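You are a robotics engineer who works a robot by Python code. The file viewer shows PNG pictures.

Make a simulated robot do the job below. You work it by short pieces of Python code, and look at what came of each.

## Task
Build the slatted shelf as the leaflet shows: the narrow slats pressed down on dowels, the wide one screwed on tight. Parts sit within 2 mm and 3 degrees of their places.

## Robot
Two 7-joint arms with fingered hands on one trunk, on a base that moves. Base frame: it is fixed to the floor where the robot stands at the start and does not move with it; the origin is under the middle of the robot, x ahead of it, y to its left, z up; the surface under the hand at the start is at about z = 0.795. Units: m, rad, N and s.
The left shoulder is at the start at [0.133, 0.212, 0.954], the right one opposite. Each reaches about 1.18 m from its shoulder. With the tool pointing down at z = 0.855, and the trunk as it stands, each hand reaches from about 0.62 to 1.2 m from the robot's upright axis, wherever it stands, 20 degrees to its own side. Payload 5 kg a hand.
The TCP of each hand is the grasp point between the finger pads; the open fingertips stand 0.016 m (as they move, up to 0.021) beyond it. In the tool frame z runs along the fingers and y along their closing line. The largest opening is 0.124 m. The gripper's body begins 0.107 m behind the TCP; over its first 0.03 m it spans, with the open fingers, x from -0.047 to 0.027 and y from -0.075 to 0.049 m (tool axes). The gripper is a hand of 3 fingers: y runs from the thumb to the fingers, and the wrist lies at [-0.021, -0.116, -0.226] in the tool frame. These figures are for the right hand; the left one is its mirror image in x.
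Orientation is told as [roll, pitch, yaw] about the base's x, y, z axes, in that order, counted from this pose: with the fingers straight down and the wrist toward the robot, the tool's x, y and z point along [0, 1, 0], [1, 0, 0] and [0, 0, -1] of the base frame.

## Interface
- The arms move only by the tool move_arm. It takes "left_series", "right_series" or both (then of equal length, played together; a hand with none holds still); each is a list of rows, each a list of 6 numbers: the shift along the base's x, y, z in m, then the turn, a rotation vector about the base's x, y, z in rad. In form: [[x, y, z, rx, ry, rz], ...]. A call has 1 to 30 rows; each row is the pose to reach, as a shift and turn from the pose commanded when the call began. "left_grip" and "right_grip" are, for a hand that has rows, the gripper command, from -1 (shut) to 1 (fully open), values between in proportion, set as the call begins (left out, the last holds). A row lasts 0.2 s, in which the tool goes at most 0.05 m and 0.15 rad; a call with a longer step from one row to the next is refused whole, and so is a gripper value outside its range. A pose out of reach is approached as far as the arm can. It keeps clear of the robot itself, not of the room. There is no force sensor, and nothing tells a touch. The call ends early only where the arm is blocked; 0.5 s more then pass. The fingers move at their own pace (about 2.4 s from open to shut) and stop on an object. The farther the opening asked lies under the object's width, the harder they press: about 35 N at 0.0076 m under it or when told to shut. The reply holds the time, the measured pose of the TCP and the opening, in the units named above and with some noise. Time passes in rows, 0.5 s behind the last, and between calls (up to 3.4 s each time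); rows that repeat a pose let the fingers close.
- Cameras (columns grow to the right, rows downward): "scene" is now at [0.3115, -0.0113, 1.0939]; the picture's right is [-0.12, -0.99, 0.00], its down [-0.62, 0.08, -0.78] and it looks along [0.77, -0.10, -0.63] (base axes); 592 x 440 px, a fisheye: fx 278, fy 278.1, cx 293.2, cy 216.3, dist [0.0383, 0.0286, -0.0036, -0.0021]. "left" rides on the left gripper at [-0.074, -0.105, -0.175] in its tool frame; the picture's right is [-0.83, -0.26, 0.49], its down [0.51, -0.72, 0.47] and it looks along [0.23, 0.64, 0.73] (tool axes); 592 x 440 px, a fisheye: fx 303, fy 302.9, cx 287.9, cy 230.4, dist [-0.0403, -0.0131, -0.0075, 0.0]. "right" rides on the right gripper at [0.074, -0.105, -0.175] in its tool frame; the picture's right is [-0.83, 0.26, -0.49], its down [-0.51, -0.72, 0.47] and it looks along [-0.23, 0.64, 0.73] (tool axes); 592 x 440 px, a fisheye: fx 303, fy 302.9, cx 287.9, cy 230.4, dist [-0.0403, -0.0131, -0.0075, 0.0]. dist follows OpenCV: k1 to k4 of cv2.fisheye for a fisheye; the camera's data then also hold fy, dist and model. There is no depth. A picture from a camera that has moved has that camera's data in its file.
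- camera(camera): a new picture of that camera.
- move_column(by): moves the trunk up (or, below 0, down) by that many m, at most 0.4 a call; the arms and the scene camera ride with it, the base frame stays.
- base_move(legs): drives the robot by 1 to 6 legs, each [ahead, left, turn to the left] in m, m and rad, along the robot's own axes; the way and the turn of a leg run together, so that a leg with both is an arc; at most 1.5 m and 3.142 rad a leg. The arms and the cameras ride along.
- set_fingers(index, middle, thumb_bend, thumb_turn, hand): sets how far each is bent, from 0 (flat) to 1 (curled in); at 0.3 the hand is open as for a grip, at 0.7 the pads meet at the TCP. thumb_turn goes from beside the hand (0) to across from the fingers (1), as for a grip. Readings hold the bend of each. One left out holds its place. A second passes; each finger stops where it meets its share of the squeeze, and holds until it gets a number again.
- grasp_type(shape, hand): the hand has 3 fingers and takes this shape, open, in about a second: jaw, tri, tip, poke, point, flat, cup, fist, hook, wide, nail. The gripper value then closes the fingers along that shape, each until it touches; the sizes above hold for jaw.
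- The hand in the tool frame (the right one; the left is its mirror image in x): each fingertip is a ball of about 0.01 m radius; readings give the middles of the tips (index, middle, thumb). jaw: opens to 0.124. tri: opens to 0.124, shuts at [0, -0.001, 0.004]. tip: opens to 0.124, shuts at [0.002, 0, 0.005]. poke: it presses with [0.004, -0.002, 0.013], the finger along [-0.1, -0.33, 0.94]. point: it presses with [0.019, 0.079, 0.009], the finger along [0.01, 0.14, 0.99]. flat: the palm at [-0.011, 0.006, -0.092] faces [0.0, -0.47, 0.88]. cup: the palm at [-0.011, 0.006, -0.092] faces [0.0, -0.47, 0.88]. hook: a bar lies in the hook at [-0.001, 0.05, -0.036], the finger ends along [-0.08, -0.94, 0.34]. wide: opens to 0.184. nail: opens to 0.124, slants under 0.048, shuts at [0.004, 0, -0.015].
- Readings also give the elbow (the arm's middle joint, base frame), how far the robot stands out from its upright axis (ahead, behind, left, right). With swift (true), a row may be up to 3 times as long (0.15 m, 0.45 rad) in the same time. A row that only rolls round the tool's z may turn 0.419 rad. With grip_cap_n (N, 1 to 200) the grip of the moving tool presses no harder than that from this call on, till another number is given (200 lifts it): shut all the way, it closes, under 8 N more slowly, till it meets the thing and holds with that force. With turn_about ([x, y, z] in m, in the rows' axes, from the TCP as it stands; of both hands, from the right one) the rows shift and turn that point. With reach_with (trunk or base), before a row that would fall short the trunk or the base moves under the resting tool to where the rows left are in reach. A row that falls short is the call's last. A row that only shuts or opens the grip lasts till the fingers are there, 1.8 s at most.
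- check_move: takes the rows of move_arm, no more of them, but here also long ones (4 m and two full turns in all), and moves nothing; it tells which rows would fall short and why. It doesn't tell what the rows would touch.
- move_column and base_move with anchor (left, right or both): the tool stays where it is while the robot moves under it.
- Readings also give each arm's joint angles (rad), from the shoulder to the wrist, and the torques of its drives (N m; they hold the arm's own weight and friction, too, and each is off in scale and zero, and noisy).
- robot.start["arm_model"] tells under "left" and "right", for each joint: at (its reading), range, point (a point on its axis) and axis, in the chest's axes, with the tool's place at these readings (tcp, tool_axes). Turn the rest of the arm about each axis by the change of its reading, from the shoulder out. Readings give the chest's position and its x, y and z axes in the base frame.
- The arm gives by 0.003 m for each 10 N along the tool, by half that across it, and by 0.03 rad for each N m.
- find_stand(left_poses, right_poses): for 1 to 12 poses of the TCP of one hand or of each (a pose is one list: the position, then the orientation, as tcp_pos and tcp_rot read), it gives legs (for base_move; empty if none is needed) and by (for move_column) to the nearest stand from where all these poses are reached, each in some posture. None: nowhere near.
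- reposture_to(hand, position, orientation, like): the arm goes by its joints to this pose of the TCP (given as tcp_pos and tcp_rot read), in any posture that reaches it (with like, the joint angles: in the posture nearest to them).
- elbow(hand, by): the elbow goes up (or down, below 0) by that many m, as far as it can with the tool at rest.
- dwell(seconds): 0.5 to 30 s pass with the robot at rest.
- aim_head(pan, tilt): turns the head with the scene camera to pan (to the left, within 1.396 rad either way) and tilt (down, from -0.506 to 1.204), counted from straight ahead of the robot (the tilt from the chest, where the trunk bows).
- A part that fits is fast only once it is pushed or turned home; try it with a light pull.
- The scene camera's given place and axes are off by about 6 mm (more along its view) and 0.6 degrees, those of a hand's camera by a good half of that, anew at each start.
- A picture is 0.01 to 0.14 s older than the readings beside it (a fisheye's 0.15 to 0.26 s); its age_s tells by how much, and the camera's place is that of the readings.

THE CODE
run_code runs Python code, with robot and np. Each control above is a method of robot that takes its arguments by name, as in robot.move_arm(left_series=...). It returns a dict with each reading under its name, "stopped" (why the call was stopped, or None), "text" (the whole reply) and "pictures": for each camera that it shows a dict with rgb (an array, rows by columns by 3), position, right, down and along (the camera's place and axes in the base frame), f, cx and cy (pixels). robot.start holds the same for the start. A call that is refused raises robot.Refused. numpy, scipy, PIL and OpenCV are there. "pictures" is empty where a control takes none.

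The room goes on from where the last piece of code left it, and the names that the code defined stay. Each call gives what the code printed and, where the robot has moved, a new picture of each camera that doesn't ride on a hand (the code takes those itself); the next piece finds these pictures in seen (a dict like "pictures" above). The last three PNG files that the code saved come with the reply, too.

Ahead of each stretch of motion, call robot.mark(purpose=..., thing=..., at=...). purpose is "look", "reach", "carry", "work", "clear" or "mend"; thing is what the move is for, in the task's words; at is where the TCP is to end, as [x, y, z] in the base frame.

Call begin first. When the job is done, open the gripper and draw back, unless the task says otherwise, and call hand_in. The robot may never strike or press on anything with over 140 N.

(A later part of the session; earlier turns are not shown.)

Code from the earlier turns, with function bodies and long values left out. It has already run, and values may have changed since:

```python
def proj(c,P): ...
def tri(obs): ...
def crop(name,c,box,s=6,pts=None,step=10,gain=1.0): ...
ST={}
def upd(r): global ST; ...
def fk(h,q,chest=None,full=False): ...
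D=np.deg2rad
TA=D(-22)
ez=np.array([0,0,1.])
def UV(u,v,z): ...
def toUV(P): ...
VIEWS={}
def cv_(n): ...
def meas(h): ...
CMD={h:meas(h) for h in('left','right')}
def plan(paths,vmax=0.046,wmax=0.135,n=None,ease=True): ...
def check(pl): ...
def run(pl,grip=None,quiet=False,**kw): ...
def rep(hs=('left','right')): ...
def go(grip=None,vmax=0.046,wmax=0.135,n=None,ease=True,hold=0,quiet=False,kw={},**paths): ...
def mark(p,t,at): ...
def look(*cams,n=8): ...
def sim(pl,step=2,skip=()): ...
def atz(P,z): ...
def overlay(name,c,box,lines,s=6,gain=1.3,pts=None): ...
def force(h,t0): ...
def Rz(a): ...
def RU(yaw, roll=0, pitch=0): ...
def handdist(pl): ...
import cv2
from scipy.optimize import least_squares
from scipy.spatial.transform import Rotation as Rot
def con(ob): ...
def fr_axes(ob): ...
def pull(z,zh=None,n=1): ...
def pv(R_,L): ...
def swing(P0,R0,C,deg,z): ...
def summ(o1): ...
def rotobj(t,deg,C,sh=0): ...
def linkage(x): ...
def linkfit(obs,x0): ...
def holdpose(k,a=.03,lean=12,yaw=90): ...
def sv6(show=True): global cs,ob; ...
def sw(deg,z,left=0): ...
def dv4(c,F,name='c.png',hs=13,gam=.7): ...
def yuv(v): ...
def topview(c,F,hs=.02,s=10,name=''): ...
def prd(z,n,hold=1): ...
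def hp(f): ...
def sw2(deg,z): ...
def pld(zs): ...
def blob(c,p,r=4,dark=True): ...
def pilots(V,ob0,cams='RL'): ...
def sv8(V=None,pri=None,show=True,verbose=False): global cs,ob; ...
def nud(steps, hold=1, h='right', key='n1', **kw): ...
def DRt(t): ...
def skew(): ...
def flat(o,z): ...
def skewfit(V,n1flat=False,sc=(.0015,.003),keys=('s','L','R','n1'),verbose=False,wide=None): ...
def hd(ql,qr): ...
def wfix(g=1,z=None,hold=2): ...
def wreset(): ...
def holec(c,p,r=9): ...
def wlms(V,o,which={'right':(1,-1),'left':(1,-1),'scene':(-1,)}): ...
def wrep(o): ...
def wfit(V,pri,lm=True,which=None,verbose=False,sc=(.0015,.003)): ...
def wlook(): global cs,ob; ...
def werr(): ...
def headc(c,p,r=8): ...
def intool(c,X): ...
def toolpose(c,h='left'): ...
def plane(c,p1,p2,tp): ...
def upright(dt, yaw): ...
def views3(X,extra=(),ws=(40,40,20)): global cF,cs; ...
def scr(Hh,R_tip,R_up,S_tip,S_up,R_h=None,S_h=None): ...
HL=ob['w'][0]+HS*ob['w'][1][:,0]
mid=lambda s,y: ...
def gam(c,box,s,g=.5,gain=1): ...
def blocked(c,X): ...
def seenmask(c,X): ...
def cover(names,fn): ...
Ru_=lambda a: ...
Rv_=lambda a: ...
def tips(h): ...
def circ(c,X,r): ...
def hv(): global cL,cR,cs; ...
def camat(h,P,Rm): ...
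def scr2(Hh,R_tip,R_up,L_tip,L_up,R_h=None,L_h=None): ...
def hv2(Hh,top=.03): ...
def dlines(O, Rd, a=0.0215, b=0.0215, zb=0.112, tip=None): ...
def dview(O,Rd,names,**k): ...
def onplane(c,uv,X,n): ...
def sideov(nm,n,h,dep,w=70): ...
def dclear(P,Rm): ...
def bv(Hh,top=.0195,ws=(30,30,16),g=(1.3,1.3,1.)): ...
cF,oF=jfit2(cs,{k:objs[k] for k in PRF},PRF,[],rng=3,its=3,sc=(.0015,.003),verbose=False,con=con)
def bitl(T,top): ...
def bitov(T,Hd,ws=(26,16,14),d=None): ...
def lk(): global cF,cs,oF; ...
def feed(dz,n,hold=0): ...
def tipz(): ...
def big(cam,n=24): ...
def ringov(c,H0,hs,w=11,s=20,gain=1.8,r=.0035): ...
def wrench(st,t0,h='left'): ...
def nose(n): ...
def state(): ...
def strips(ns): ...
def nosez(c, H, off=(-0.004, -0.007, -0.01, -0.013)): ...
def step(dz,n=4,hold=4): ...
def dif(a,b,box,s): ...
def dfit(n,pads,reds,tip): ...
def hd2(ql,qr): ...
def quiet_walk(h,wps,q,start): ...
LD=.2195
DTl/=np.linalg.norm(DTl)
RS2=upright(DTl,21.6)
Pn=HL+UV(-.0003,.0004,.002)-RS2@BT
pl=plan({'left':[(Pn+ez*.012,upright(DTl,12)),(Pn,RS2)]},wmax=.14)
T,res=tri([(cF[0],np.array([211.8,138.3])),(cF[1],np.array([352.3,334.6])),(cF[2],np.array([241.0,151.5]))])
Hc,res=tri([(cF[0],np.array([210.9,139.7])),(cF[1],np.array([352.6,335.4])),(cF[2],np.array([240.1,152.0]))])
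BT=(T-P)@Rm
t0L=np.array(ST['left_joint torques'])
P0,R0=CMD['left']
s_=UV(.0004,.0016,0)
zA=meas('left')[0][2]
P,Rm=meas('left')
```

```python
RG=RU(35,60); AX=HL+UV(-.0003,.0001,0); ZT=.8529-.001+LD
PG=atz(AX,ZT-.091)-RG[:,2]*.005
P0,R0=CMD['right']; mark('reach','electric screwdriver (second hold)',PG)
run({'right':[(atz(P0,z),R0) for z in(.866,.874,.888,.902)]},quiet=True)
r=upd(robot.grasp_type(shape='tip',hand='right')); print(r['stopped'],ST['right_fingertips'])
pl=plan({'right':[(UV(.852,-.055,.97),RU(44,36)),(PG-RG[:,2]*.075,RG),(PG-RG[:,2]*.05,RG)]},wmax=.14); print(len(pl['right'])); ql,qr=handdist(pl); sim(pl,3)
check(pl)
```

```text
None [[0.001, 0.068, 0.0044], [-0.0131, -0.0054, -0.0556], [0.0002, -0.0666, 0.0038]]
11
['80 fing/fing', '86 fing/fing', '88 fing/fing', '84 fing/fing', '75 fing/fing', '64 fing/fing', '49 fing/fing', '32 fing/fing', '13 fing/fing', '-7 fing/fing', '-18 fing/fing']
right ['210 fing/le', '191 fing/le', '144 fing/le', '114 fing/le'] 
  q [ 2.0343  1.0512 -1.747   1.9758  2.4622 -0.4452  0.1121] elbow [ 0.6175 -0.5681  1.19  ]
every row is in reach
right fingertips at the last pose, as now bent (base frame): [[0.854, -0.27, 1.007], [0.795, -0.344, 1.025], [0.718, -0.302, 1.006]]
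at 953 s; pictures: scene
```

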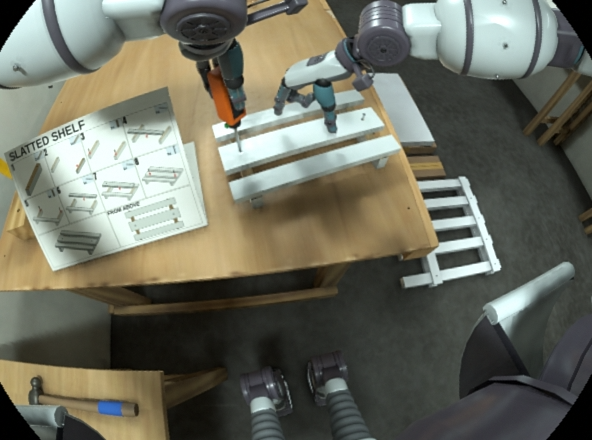

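```python
hz=RG[:,2]*[1,1,0]; hz/=np.linalg.norm(hz)
pl=plan({'right':[(UV(.855,-.065,.955),RU(44,36)),(PG-hz*.075-ez*.002,RG),(PG-hz*.05,RG)]},wmax=.14)
pl['right']+=[pl['right'][-1]]*2
run(pl,{'right':2*.060/.124-1}); print(ST['right_fingertips'])
cs=look('right','left','scene'); cF=[cv_(c) for c in cs]
Rdv=Rz(TA+D(35)); Odv=atz(AX,ZT)
Pr,Rr=meas('right'); tgt=np.array([PG+RG@np.array([.001,y,.005]) for y in(-.028,.028)])
overlay('a.png',cF[0],(120,100,420,400),dlines(Odv,Rdv,a=.019,b=.019,zb=.106,tip=LD),s=3,gain=1.5,pts=tgt)
overlay('b.png',cF[1],(220,180,480,420),dlines(Odv,Rdv,a=.019,b=.019,zb=.106,tip=LD),s=4,gain=1.3,pts=tgt)
overlay('c.png',cF[2],(180,30,330,165),dlines(Odv,Rdv,a=.019,b=.019,zb=.106,tip=LD),s=6,gain=1.2,pts=tgt);
```

```text
right t 956.0 uv [0.8411 0.0213 0.9836] rpy [59.87  0.06 13.18] err mm [-0.1 -0.2  0.7] mrad [-2.4 -0.4  3.1] w 0.0585 
   q [ 1.963  1.052 -1.705  1.951  2.454 -0.461  0.073] elbow uv [ 0.6152 -0.5672  1.1722] tq [24.69  2.88 14.42  3.73  0.93  0.95  0.  ]
[[0.0001, 0.0397, 0.0048], [-0.0122, -0.0036, -0.0574], [0.0001, -0.041, 0.0022]]
['R252', 'L252', 'S252']
at 956 s; pictures: scene, a.png, b.png, c.png
```

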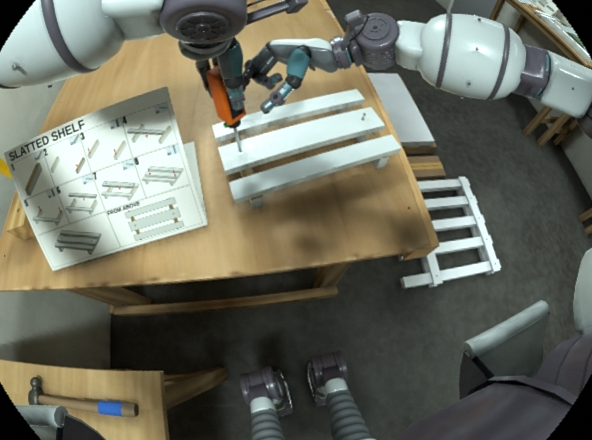

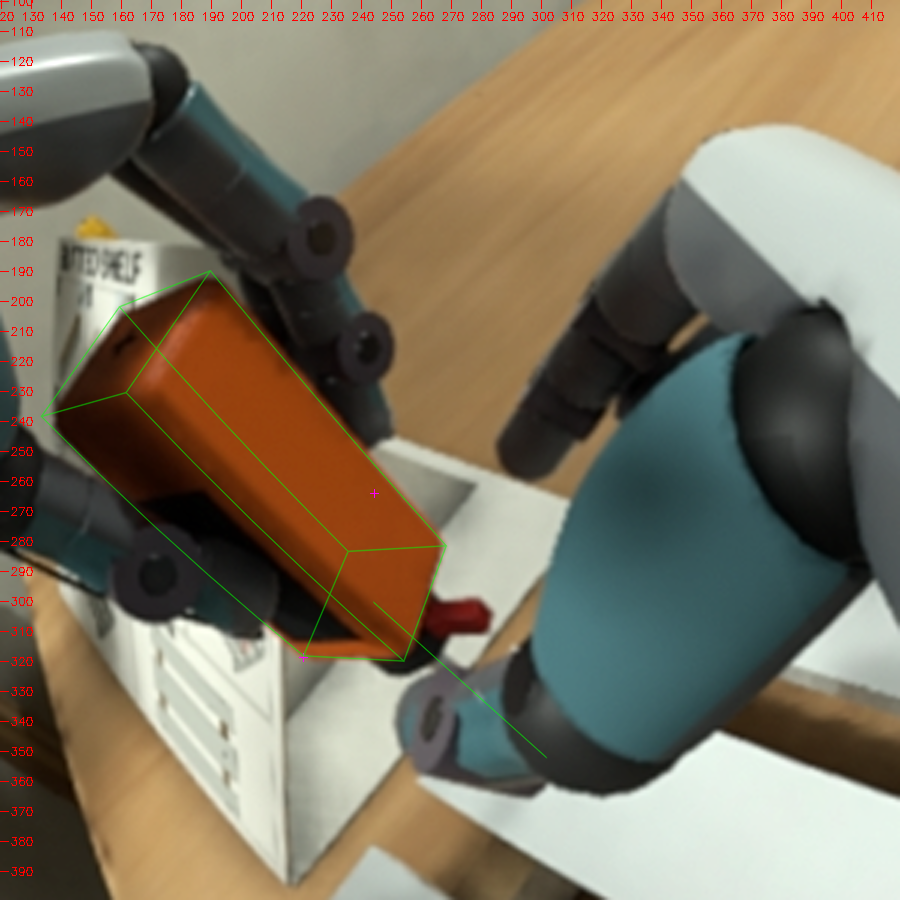

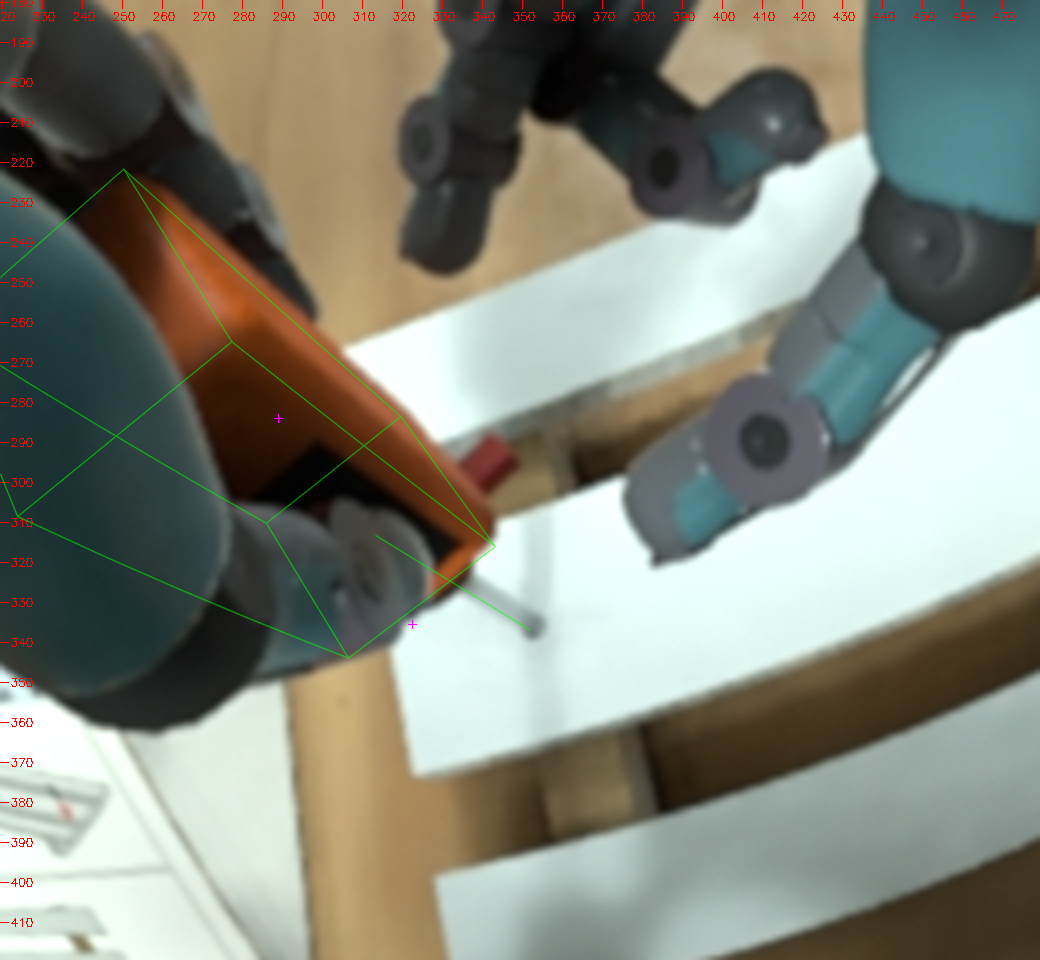

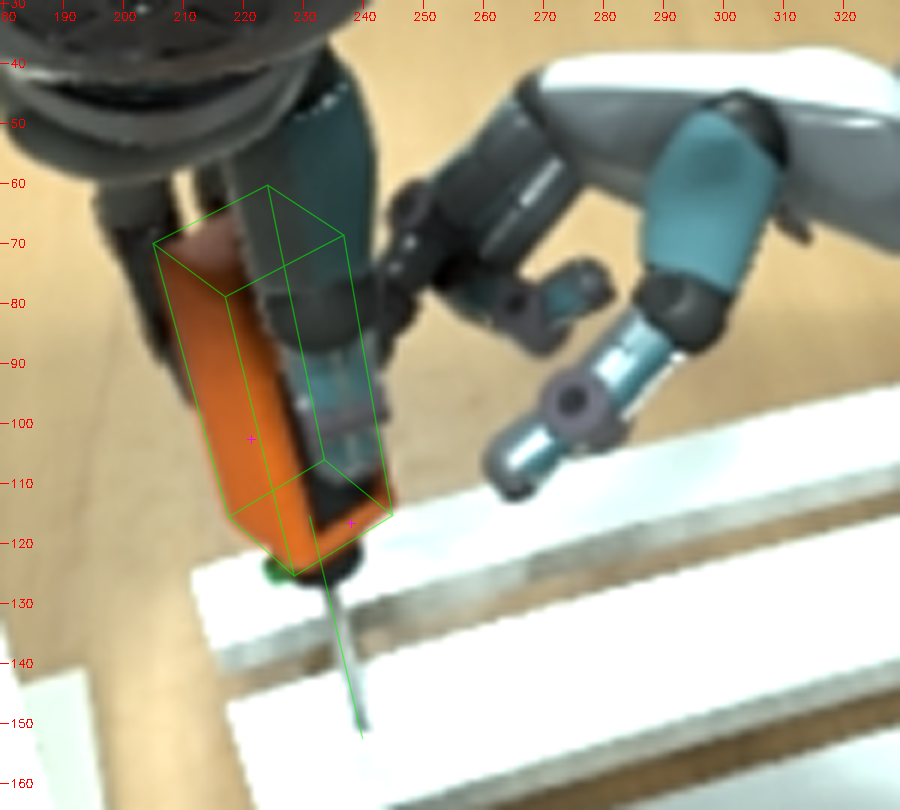

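```python
t0R=np.array(ST['right_joint torques'])
go(right=[(PG-ez*.001,RG)],vmax=.02,hold=1)
print(ST['left_fingertips'],wrench(ST,t0L))
cs=look('right','left','scene'); cF=[cv_(c) for c in cs]
overlay('a.png',cF[0],(150,150,400,400),dlines(Odv,Rdv,a=.019,b=.019,zb=.106,tip=LD),s=4,gain=1.5,pts=tips('right')[[0,2]])
overlay('b.png',cF[1],(220,180,440,400),dlines(Odv,Rdv,a=.019,b=.019,zb=.106,tip=LD),s=4,gain=1.3,pts=tips('right')[[0,2]])
overlay('c.png',cF[2],(180,30,330,165),dlines(Odv,Rdv,a=.019,b=.019,zb=.106,tip=LD),s=6,gain=1.2,pts=tips('right')[[0,2]]);
```

```text
right t 957.3 uv [0.8109 0.0615 0.982 ] rpy [59.87  0.06 13.18] err mm [-1.6 -0.9  0.1] mrad [-2.4 -0.4  3.1] w 0.0585 
   q [ 2.009  1.004 -1.775  2.025  2.354 -0.346  0.199] elbow uv [ 0.6346 -0.5531  1.1765] tq [25.82  1.86 14.42  3.45  0.6   1.22  0.14]
[[-0.0079, 0.0297, 0.0052], [0.0163, 0.0235, 0.0032], [-0.0095, -0.028, 0.0027]] (array([-1.2,  0.1, 11.6]), np.float64(0.38))
['R253', 'L253', 'S253']
at 957 s; pictures: scene, a.png, b.png, c.png
```

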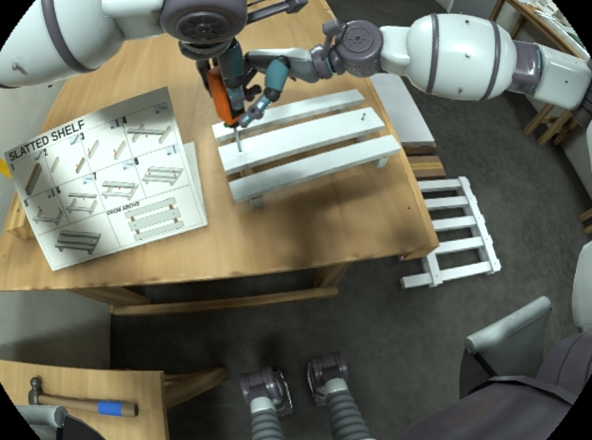

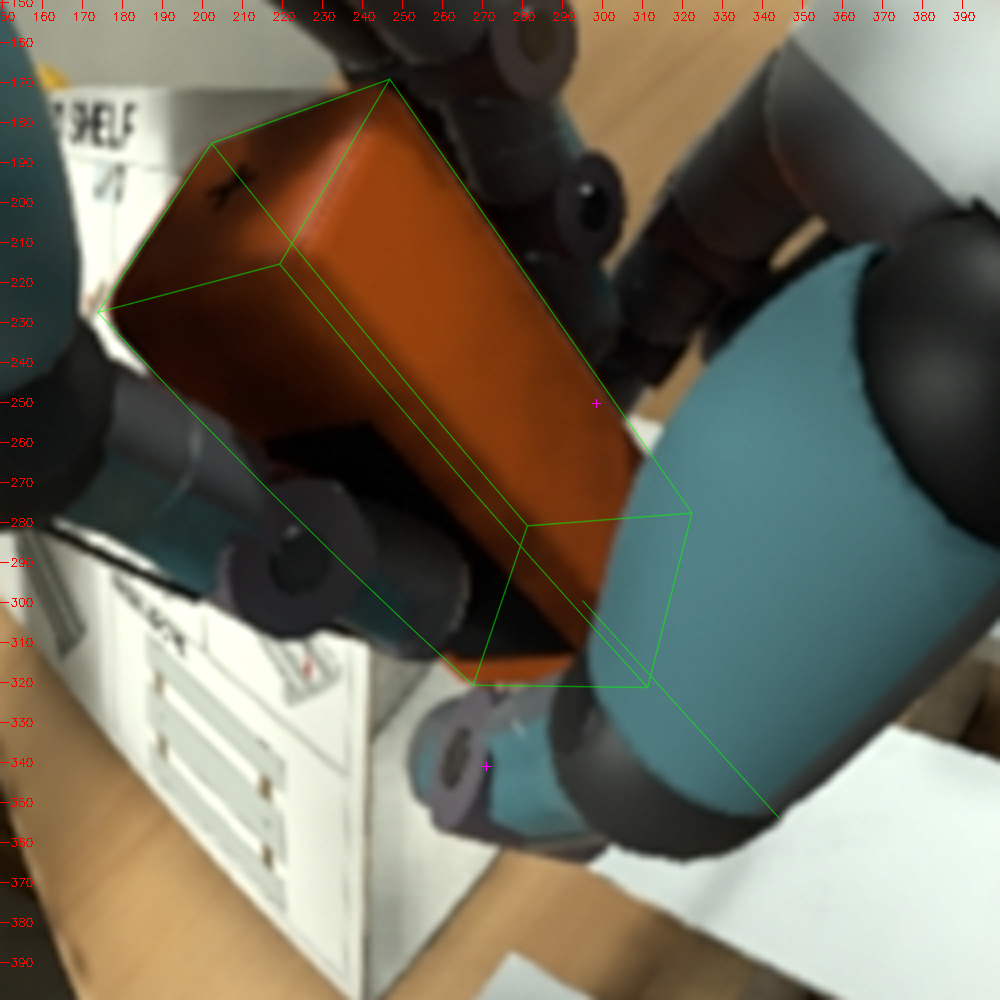

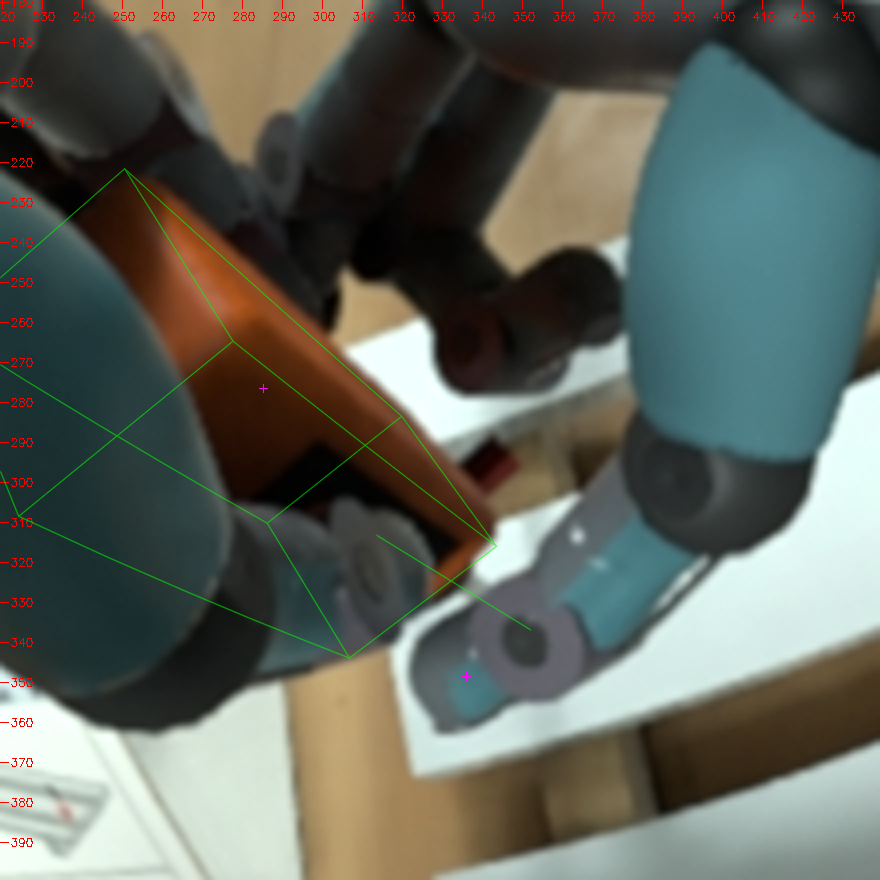

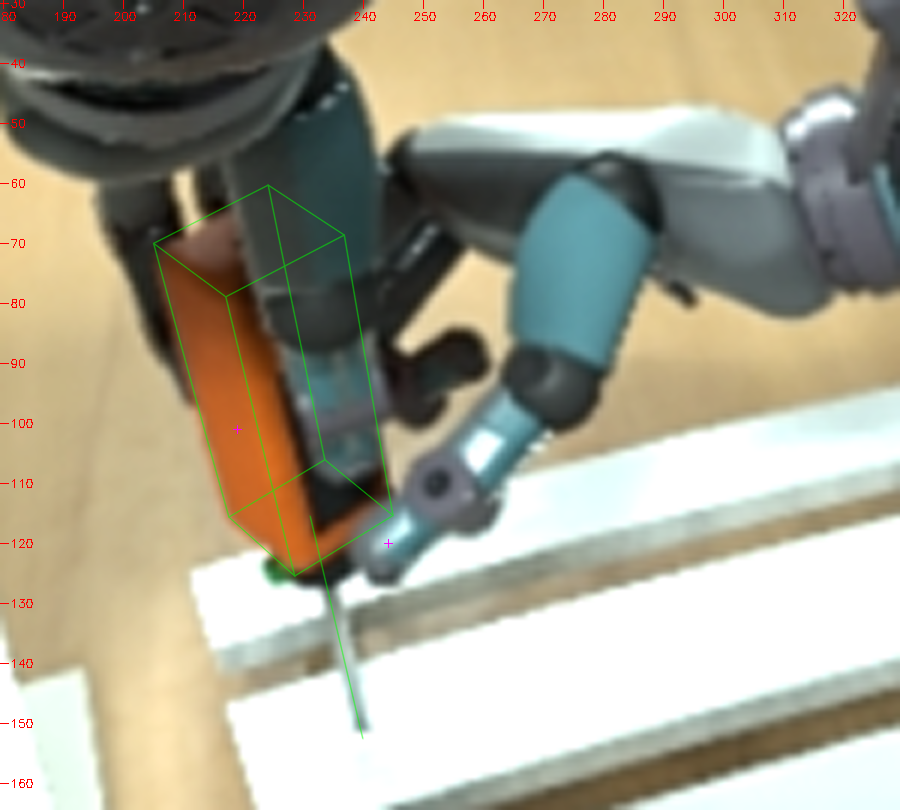

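```python
rep(['left']); print(t0L)
for n in(250,251,252,253): st=VIEWS['L%d'%n]['st']; print(n,wrench(st,t0L),np.round(np.rad2deg(st['left_tcp_rot']),2),st['left_tcp_pos'],st['left_fingertips'])
P0,R0=CMD['right']; t0R=np.array(ST['right_joint torques'])
run({'right':[(P0+UV(.0008,.0005,0),R0)]},{'right':-1}); print(ST['right_fingertips'],ST['right_bend']); rep(['left']); print(wrench(ST,t0L),force('right',t0R))
cs=look('right','left','scene'); cF=[cv_(c) for c in cs]
overlay('a.png',cF[0],(150,150,400,400),dlines(Odv,Rdv,a=.019,b=.019,zb=.106,tip=LD),s=4,gain=1.5,pts=tips('right')[[0,2]])
overlay('b.png',cF[1],(220,180,440,400),dlines(Odv,Rdv,a=.019,b=.019,zb=.106,tip=LD),s=4,gain=1.3,pts=tips('right')[[0,2]])
overlay('c.png',cF[2],(180,30,330,165),dlines(Odv,Rdv,a=.019,b=.019,zb=.106,tip=LD),s=6,gain=1.2,pts=tips('right')[[0,2]]);
```

```text
left t 957.3 uv [0.8113 0.0671 1.0164] rpy [-1.03  0.23  0.  ] err mm [ 1.3 -0.7  2.2] mrad [-2.5 -2.6  7. ] w 0.0319 
   q [ 2.334  0.55  -1.747  2.222  1.105 -1.621  1.946] elbow uv [0.6379 0.4821 1.3082] tq [47.57 -1.45 20.98 -2.29 -0.86 -0.09 -0.02]
[53.81 -1.61 25.79 -4.19 -1.65 -0.55  0.35]
250 (array([0., 0., 0.]), np.float64(0.0)) [-1.03  0.11 -0.34] [0.7747, -0.2407, 1.0216] [[-0.0075, 0.0299, 0.0048], [0.0156, 0.0239, 0.0028], [-0.0099, -0.0282, 0.0035]]
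251 (array([-0.7,  0.3, 10.7]), np.float64(0.11)) [-1.03  0.   -0.52] [0.7768, -0.2409, 1.0177] [[-0.0075, 0.0299, 0.0048], [0.0166, 0.022, 0.0032], [-0.0108, -0.028, 0.0027]]
252 (array([-0.7,  0.1, 10.7]), np.float64(0.24)) [-1.03  0.23  0.  ] [0.7774, -0.2418, 1.0165] [[-0.0079, 0.0297, 0.0052], [0.0163, 0.0235, 0.0032], [-0.0095, -0.028, 0.0027]]
253 (array([-1.2,  0.1, 11.6]), np.float64(0.38)) [-1.03  0.23  0.  ] [0.7774, -0.2417, 1.0164] [[-0.0079, 0.0297, 0.0052], [0.0163, 0.0235, 0.0032], [-0.0095, -0.028, 0.0027]]
right t 958.8 uv [0.8122 0.0637 0.9816] rpy [59.87  0.11 13.18] err mm [-1.1  0.7 -0.3] mrad [-2.9  0.4  3.1] w 0.0353 
   q [ 2.009  1.    -1.775  2.021  2.356 -0.347  0.201] elbow uv [ 0.6372 -0.551   1.178 ] tq [26.18  0.14 16.01  6.72  1.11  1.58  0.04]
[[0.0018, 0.0279, 0.0054], [-0.0129, -0.0048, -0.0603], [0.0014, -0.0291, 0.0046]] [0.58, 0.95, 0.58, 1.0]
left t 958.8 uv [0.811  0.0672 1.0164] rpy [-0.97  0.29 -0.11] err mm [ 1.  -0.7  2.2] mrad [-2.  -1.3  5. ] w 0.0318 
   q [ 2.334  0.55  -1.747  2.222  1.105 -1.621  1.944] elbow uv [0.6379 0.4821 1.3082] tq [47.85 -1.19 21.04 -3.05 -1.19  0.11  0.1 ]
(array([-2.3,  0.6, 12.1]), np.float64(0.38)) [ 2.  -4.1 -2.6]
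['R254', 'L254', 'S254']
at 959 s; pictures: scene, a.png, b.png, c.png
```

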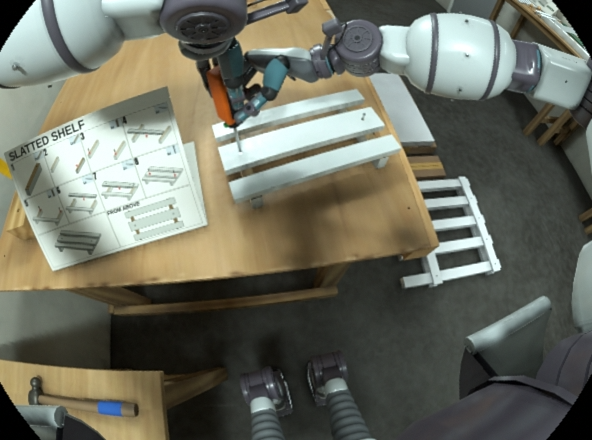

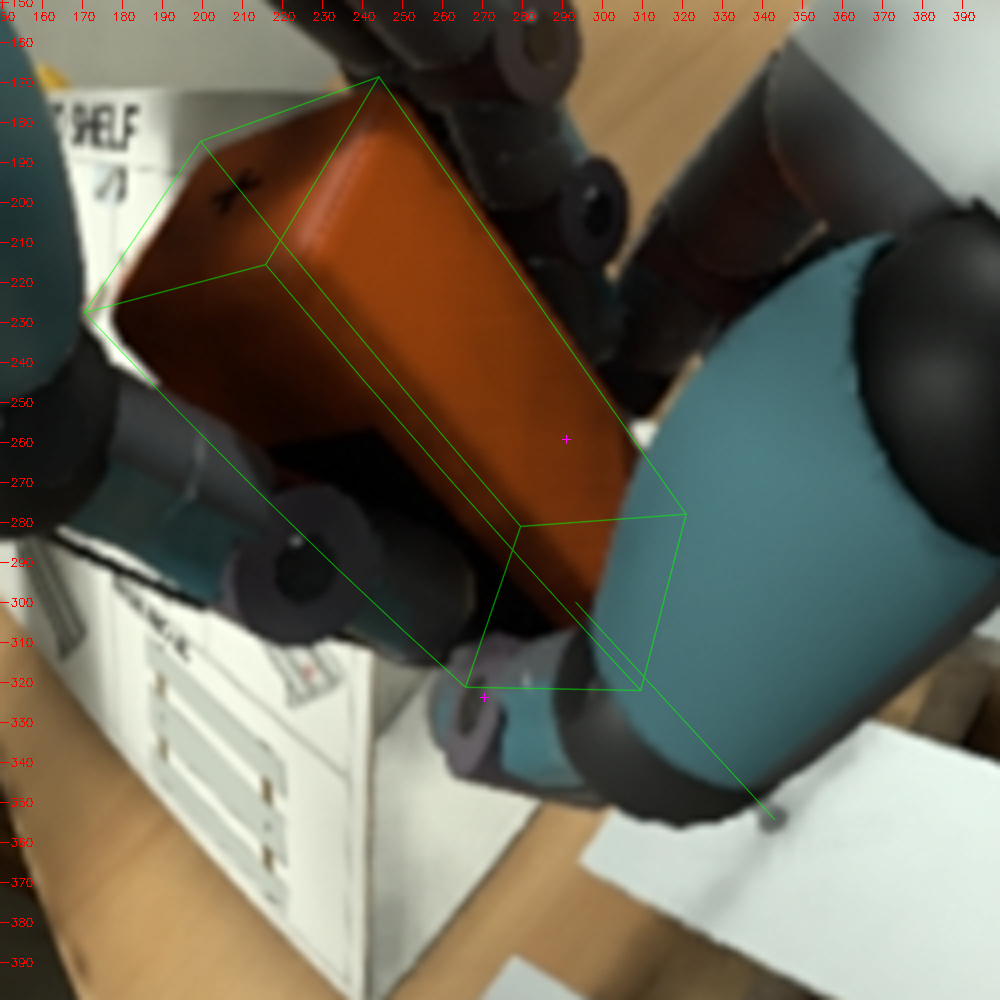

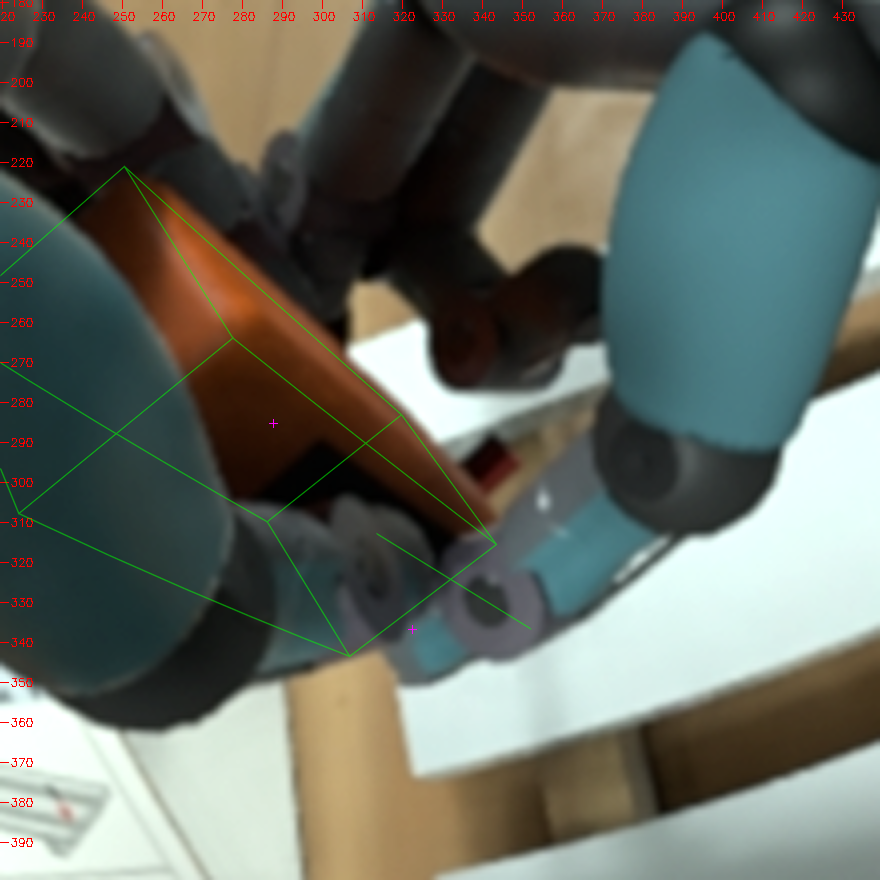

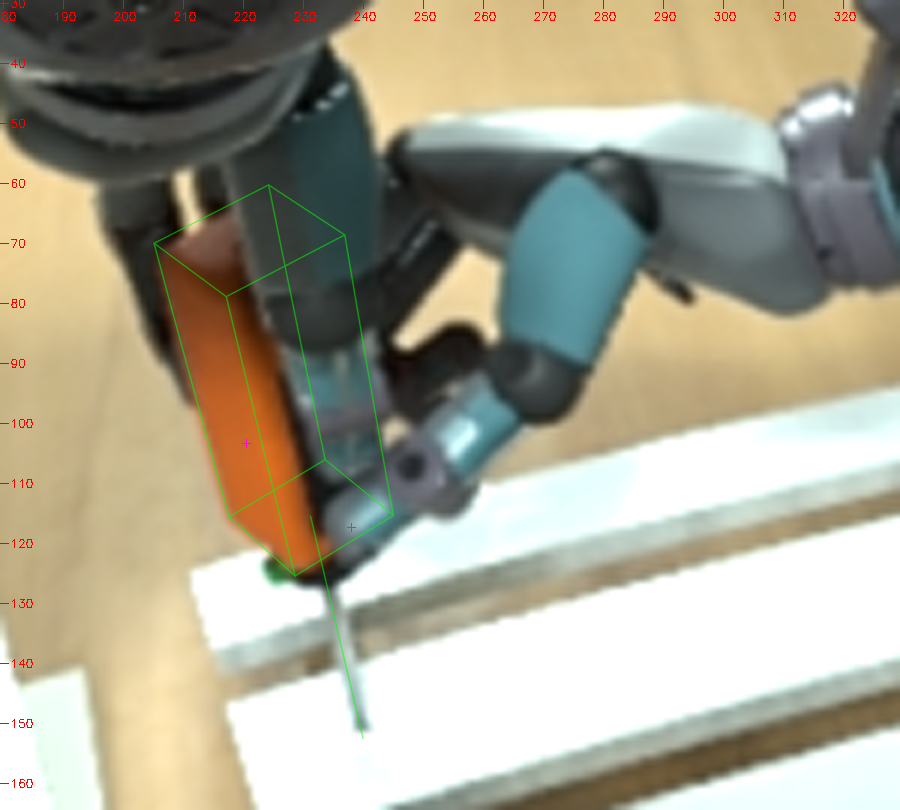

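```python
def lkshift(A,B,box):
    # sub-pixel shift of B against A in the box (with gain and offset)
    a=A.astype(np.float32); b=B.astype(np.float32); yy,xx=np.mgrid[box[1]:box[3],box[0]:box[2]].astype(np.float32); t=a[box[1]:box[3],box[0]:box[2]]
    def f(x): return ((cv2.remap(b,xx+np.float32(x[0]),yy+np.float32(x[1]),cv2.INTER_CUBIC)*x[2]+x[3])-t).ravel()
    from scipy.ndimage import map_coordinates
    def f(x): return np.concatenate([(map_coordinates(b[box[1]-12:box[3]+12,box[0]-12:box[2]+12,k],[yy-box[1]+12+x[1],xx-box[0]+12+x[0]],order=3)*x[2]+x[3]-t[...,k]).ravel() for k in range(3)])
    return least_squares(f,[0,0,1,0],loss='soft_l1',f_scale=8).x[:2]
S_ref=big('scene')['rgb']; tR0=np.array(ST['right_joint torques']); zL0=meas('left')[0][2]; zR0=meas('right')[0][2]
BOX=(214,112,238,131); RBOX=(208,132,230,160)
def wr2(h,t0,X):
    P,Rm,pts,ax=fk(h,ST[h+'_joint angles'],full=True)
    J=np.array([np.r_[np.cross(ax[i],X-pts[i]),ax[i][2]] for i in range(7)]); w=np.array([.5,.5,.5,.7,6,6,6])
    s=np.linalg.lstsq(J*w[:,None],-(np.array(ST[h+'_joint torques'])-t0)*w,rcond=None)[0]; return np.round(toUV(s[:3]),1),round(float(s[3]),2)
def status(H=HL):
    for h,z0,t0 in(('left',zL0,t0L),('right',zR0,t0R)):
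        P,Rm=meas(h); print(' ',h,'dz %.1f lag %.1f'%((P[2]-z0)*1e3,(P[2]-CMD[h][0][2])*1e3),'mrad',np.round(1000*toUV(Rot.from_matrix(Rm@CMD[h][1].T).as_rotvec()),1),wr2(h,t0,P if h=='right' else P+Rm@BT),'w',ST[h+'_width'],np.round(np.array(ST[h+'_fingertips'])*1e3).tolist())
    global S_now,cs
    cs=look('right','left'); S=big('scene'); S_now=S['rgb']; s=lkshift(S_ref,S_now,BOX); r=lkshift(S_ref,S_now,RBOX); c=cv_(dict(S,name=None))
    dv=proj(c,np.array([H+ez*.1,H+ez*.099])); dv=dv[1]-dv[0]
    print('  t',ST['clock'],'driver px',np.round(s,2),'shelf px',np.round(r,2),'sunk %.2f mm'%((s-r)@dv/(dv@dv)))
def push(dl,dr,n=4,hold=5):
    pl={h:[(CMD[h][0]-ez*d*(i+1)/n,CMD[h][1]) for i in range(n)]+[(CMD[h][0]-ez*d,CMD[h][1])]*hold for h,d in(('left',dl),('right',dr))}
    r=run(pl,quiet=True); return r
def pics():
    crop('a.png',cs[0],(150,150,400,400),4,gain=1.6); crop('b.png',dict(cs[0],rgb=S_now),(190,50,290,165),8,gain=1.1)
push(.008,.0015,5,6); status(); pics()
```

```text
left dz -1.4 lag 8.8 mrad [ -6.8 -10.8  10. ] (array([-2.1, -0.4, 28.9]), 0.28) w 0.0324 [[-8.0, 30.0, 5.0], [16.0, 23.0, 3.0], [-11.0, -29.0, 3.0]]
  right dz 0.4 lag 1.6 mrad [-3.1  4.  11.1] (array([-2.8, -1.2,  1.9]), 0.07) w 0.0316 [[1.0, 27.0, 5.0], [-13.0, -3.0, -71.0], [0.0, -28.0, 3.0]]
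['R255', 'L255']
  t 961.5 driver px [0.38 0.02] shelf px [ 0. -0.] sunk 0.29 mm
at 962 s; pictures: scene, a.png, b.png
```

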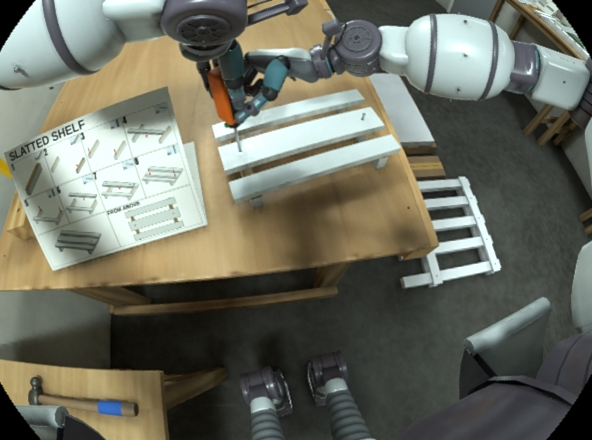

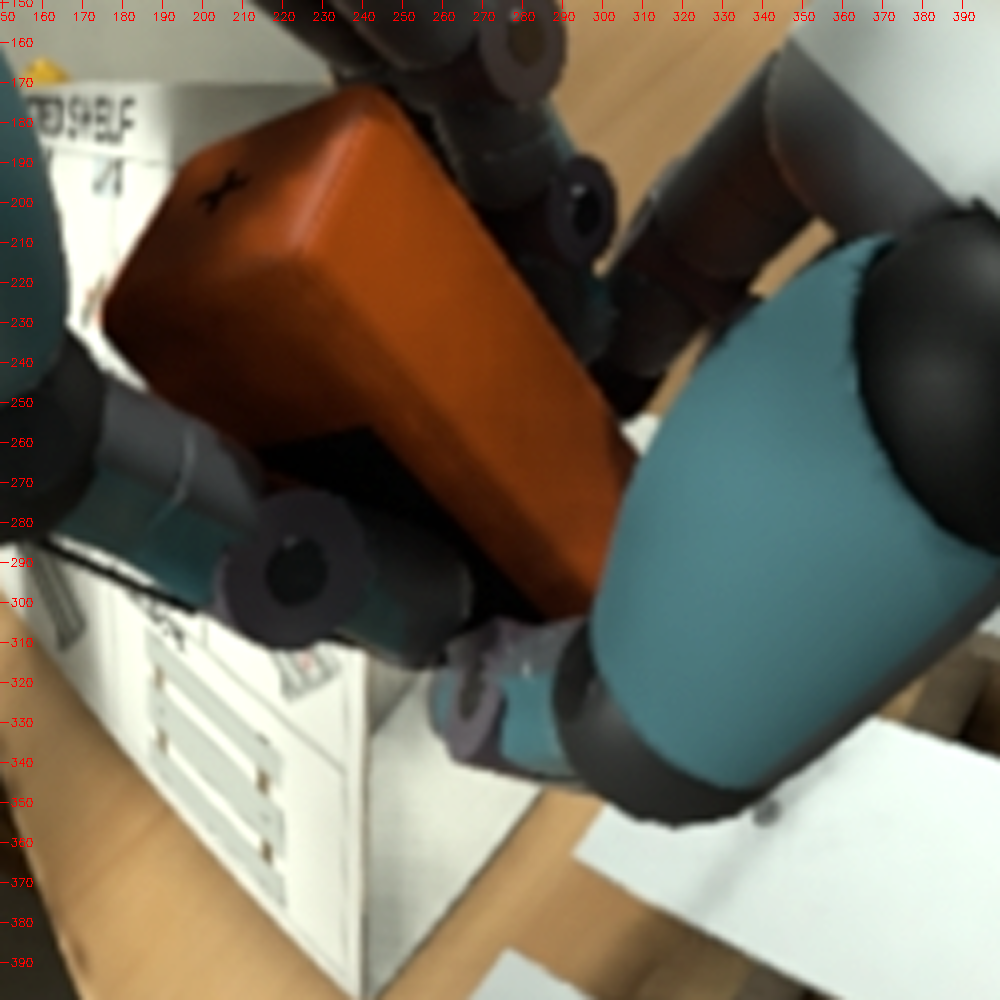

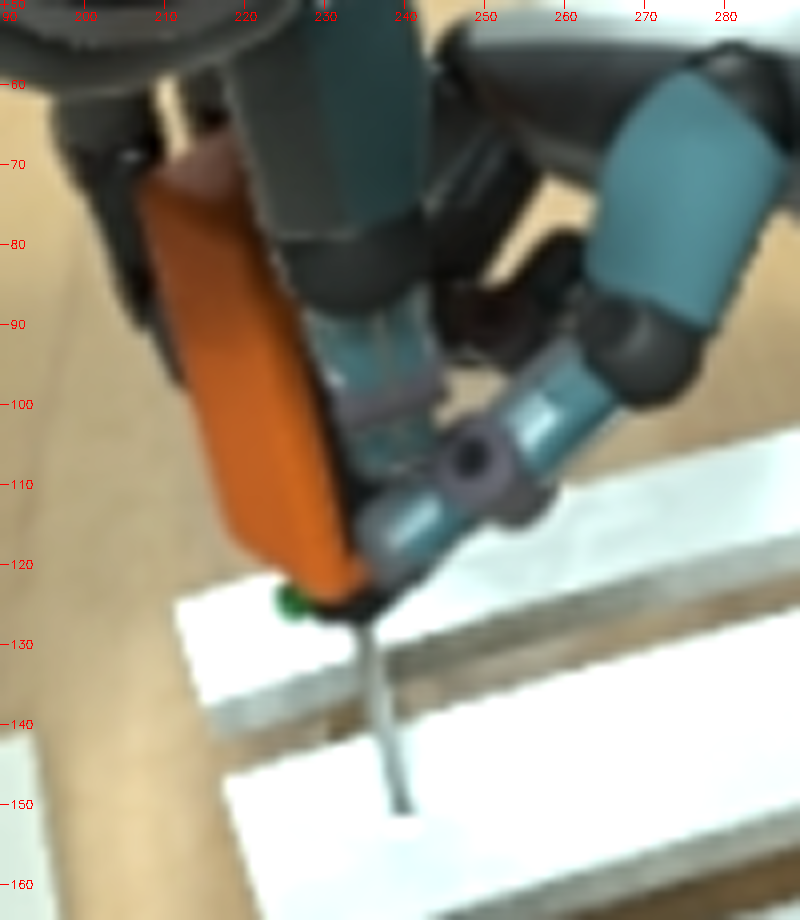

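```python
push(.003,.0015,3,8); status(); pics()
```

```text
left dz -3.3 lag 9.9 mrad [-6.2 -9.5 11. ] (array([-4.2, -0.8, 35.9]), 0.4) w 0.0324 [[-8.0, 30.0, 5.0], [16.0, 23.0, 3.0], [-11.0, -29.0, 3.0]]
  right dz -0.7 lag 2.0 mrad [ 0.4 -0.9 12.1] (array([-0.5,  0.3,  1.7]), -0.51) w 0.0316 [[1.0, 27.0, 5.0], [-13.0, -3.0, -71.0], [0.0, -28.0, 3.0]]
['R256', 'L256']
  t 963.8 driver px [0.43 0.03] shelf px [-0.01 -0.03] sunk 0.41 mm
at 964 s; pictures: scene, a.png, b.png
```

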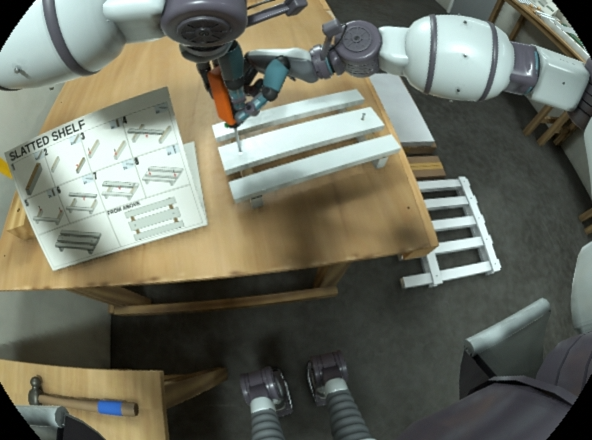

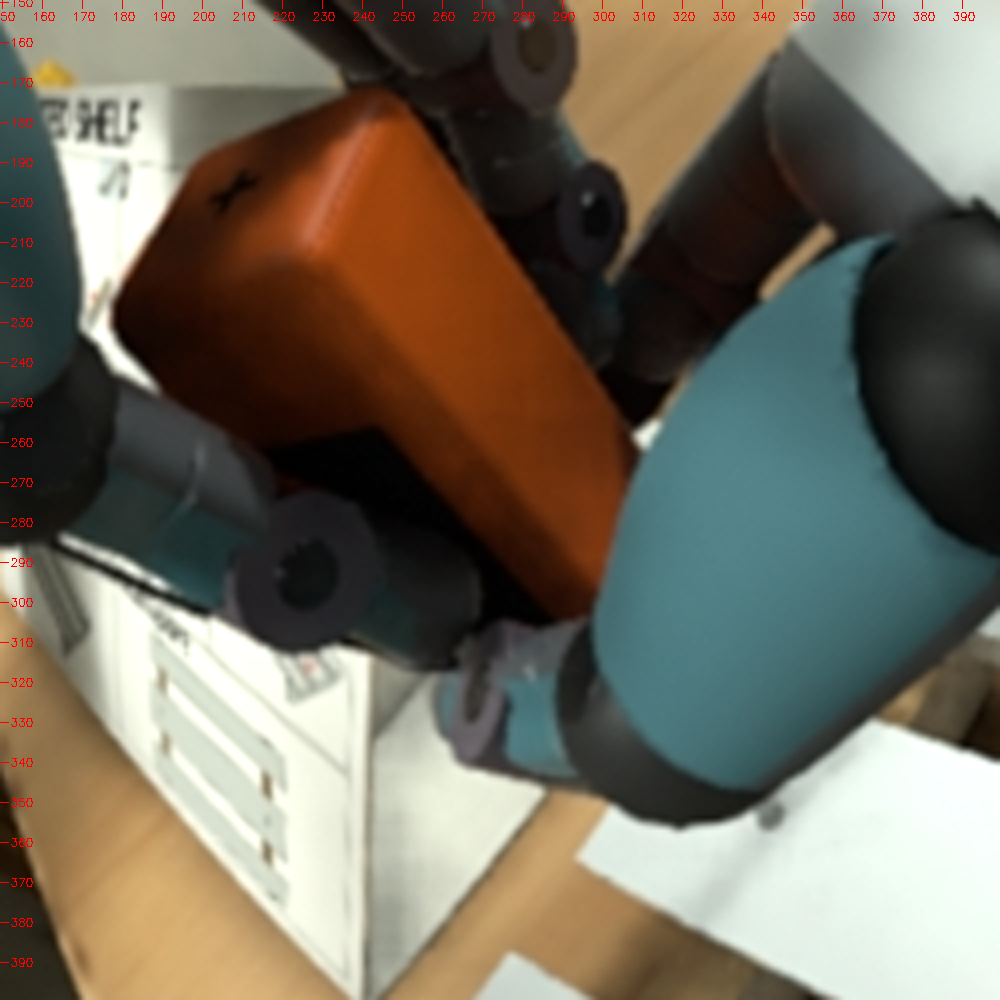

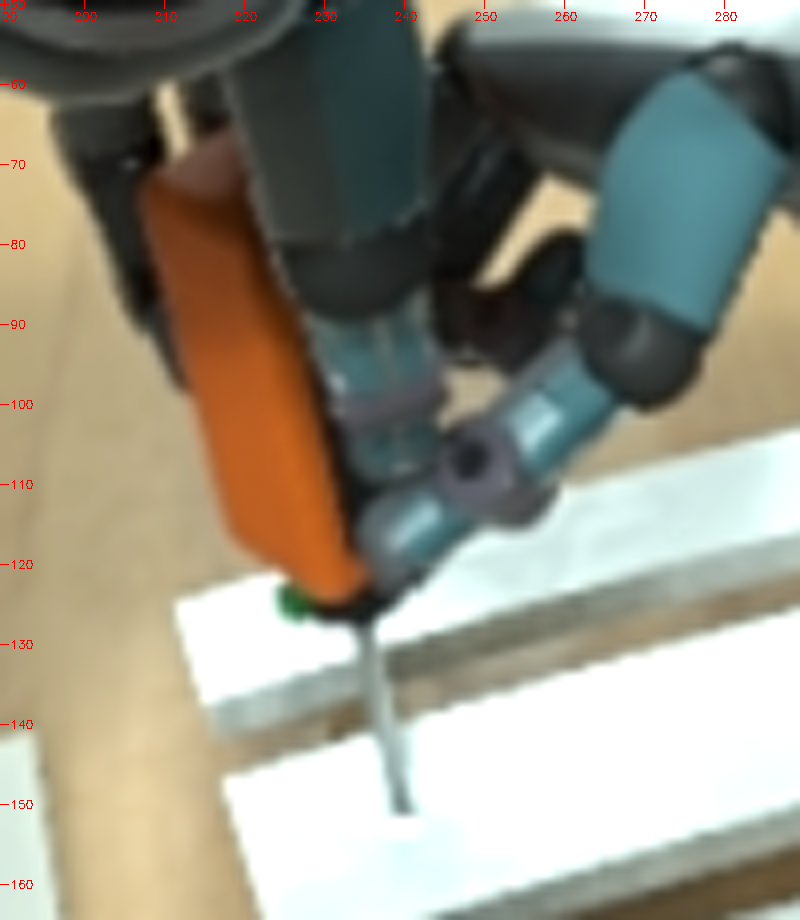

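```python
push(.003,.0025,3,8); status(); pics()
```

```text
left dz -3.3 lag 12.9 mrad [-9.4 -9.7  9.1] (array([-4.5, -0. , 44.3]), 0.4) w 0.0331 [[-8.0, 30.0, 5.0], [16.0, 24.0, 3.0], [-11.0, -29.0, 3.0]]
  right dz -0.2 lag 5.0 mrad [ 6.6 -2.7 10.1] (array([ 0.7, -0.2,  8.3]), -0.36) w 0.0316 [[1.0, 27.0, 5.0], [-13.0, -3.0, -71.0], [1.0, -28.0, 3.0]]
['R257', 'L257']
  t 966.1 driver px [0.45 0.06] shelf px [-0.01 -0.05] sunk 0.56 mm
at 966 s; pictures: scene, a.png, b.png
```

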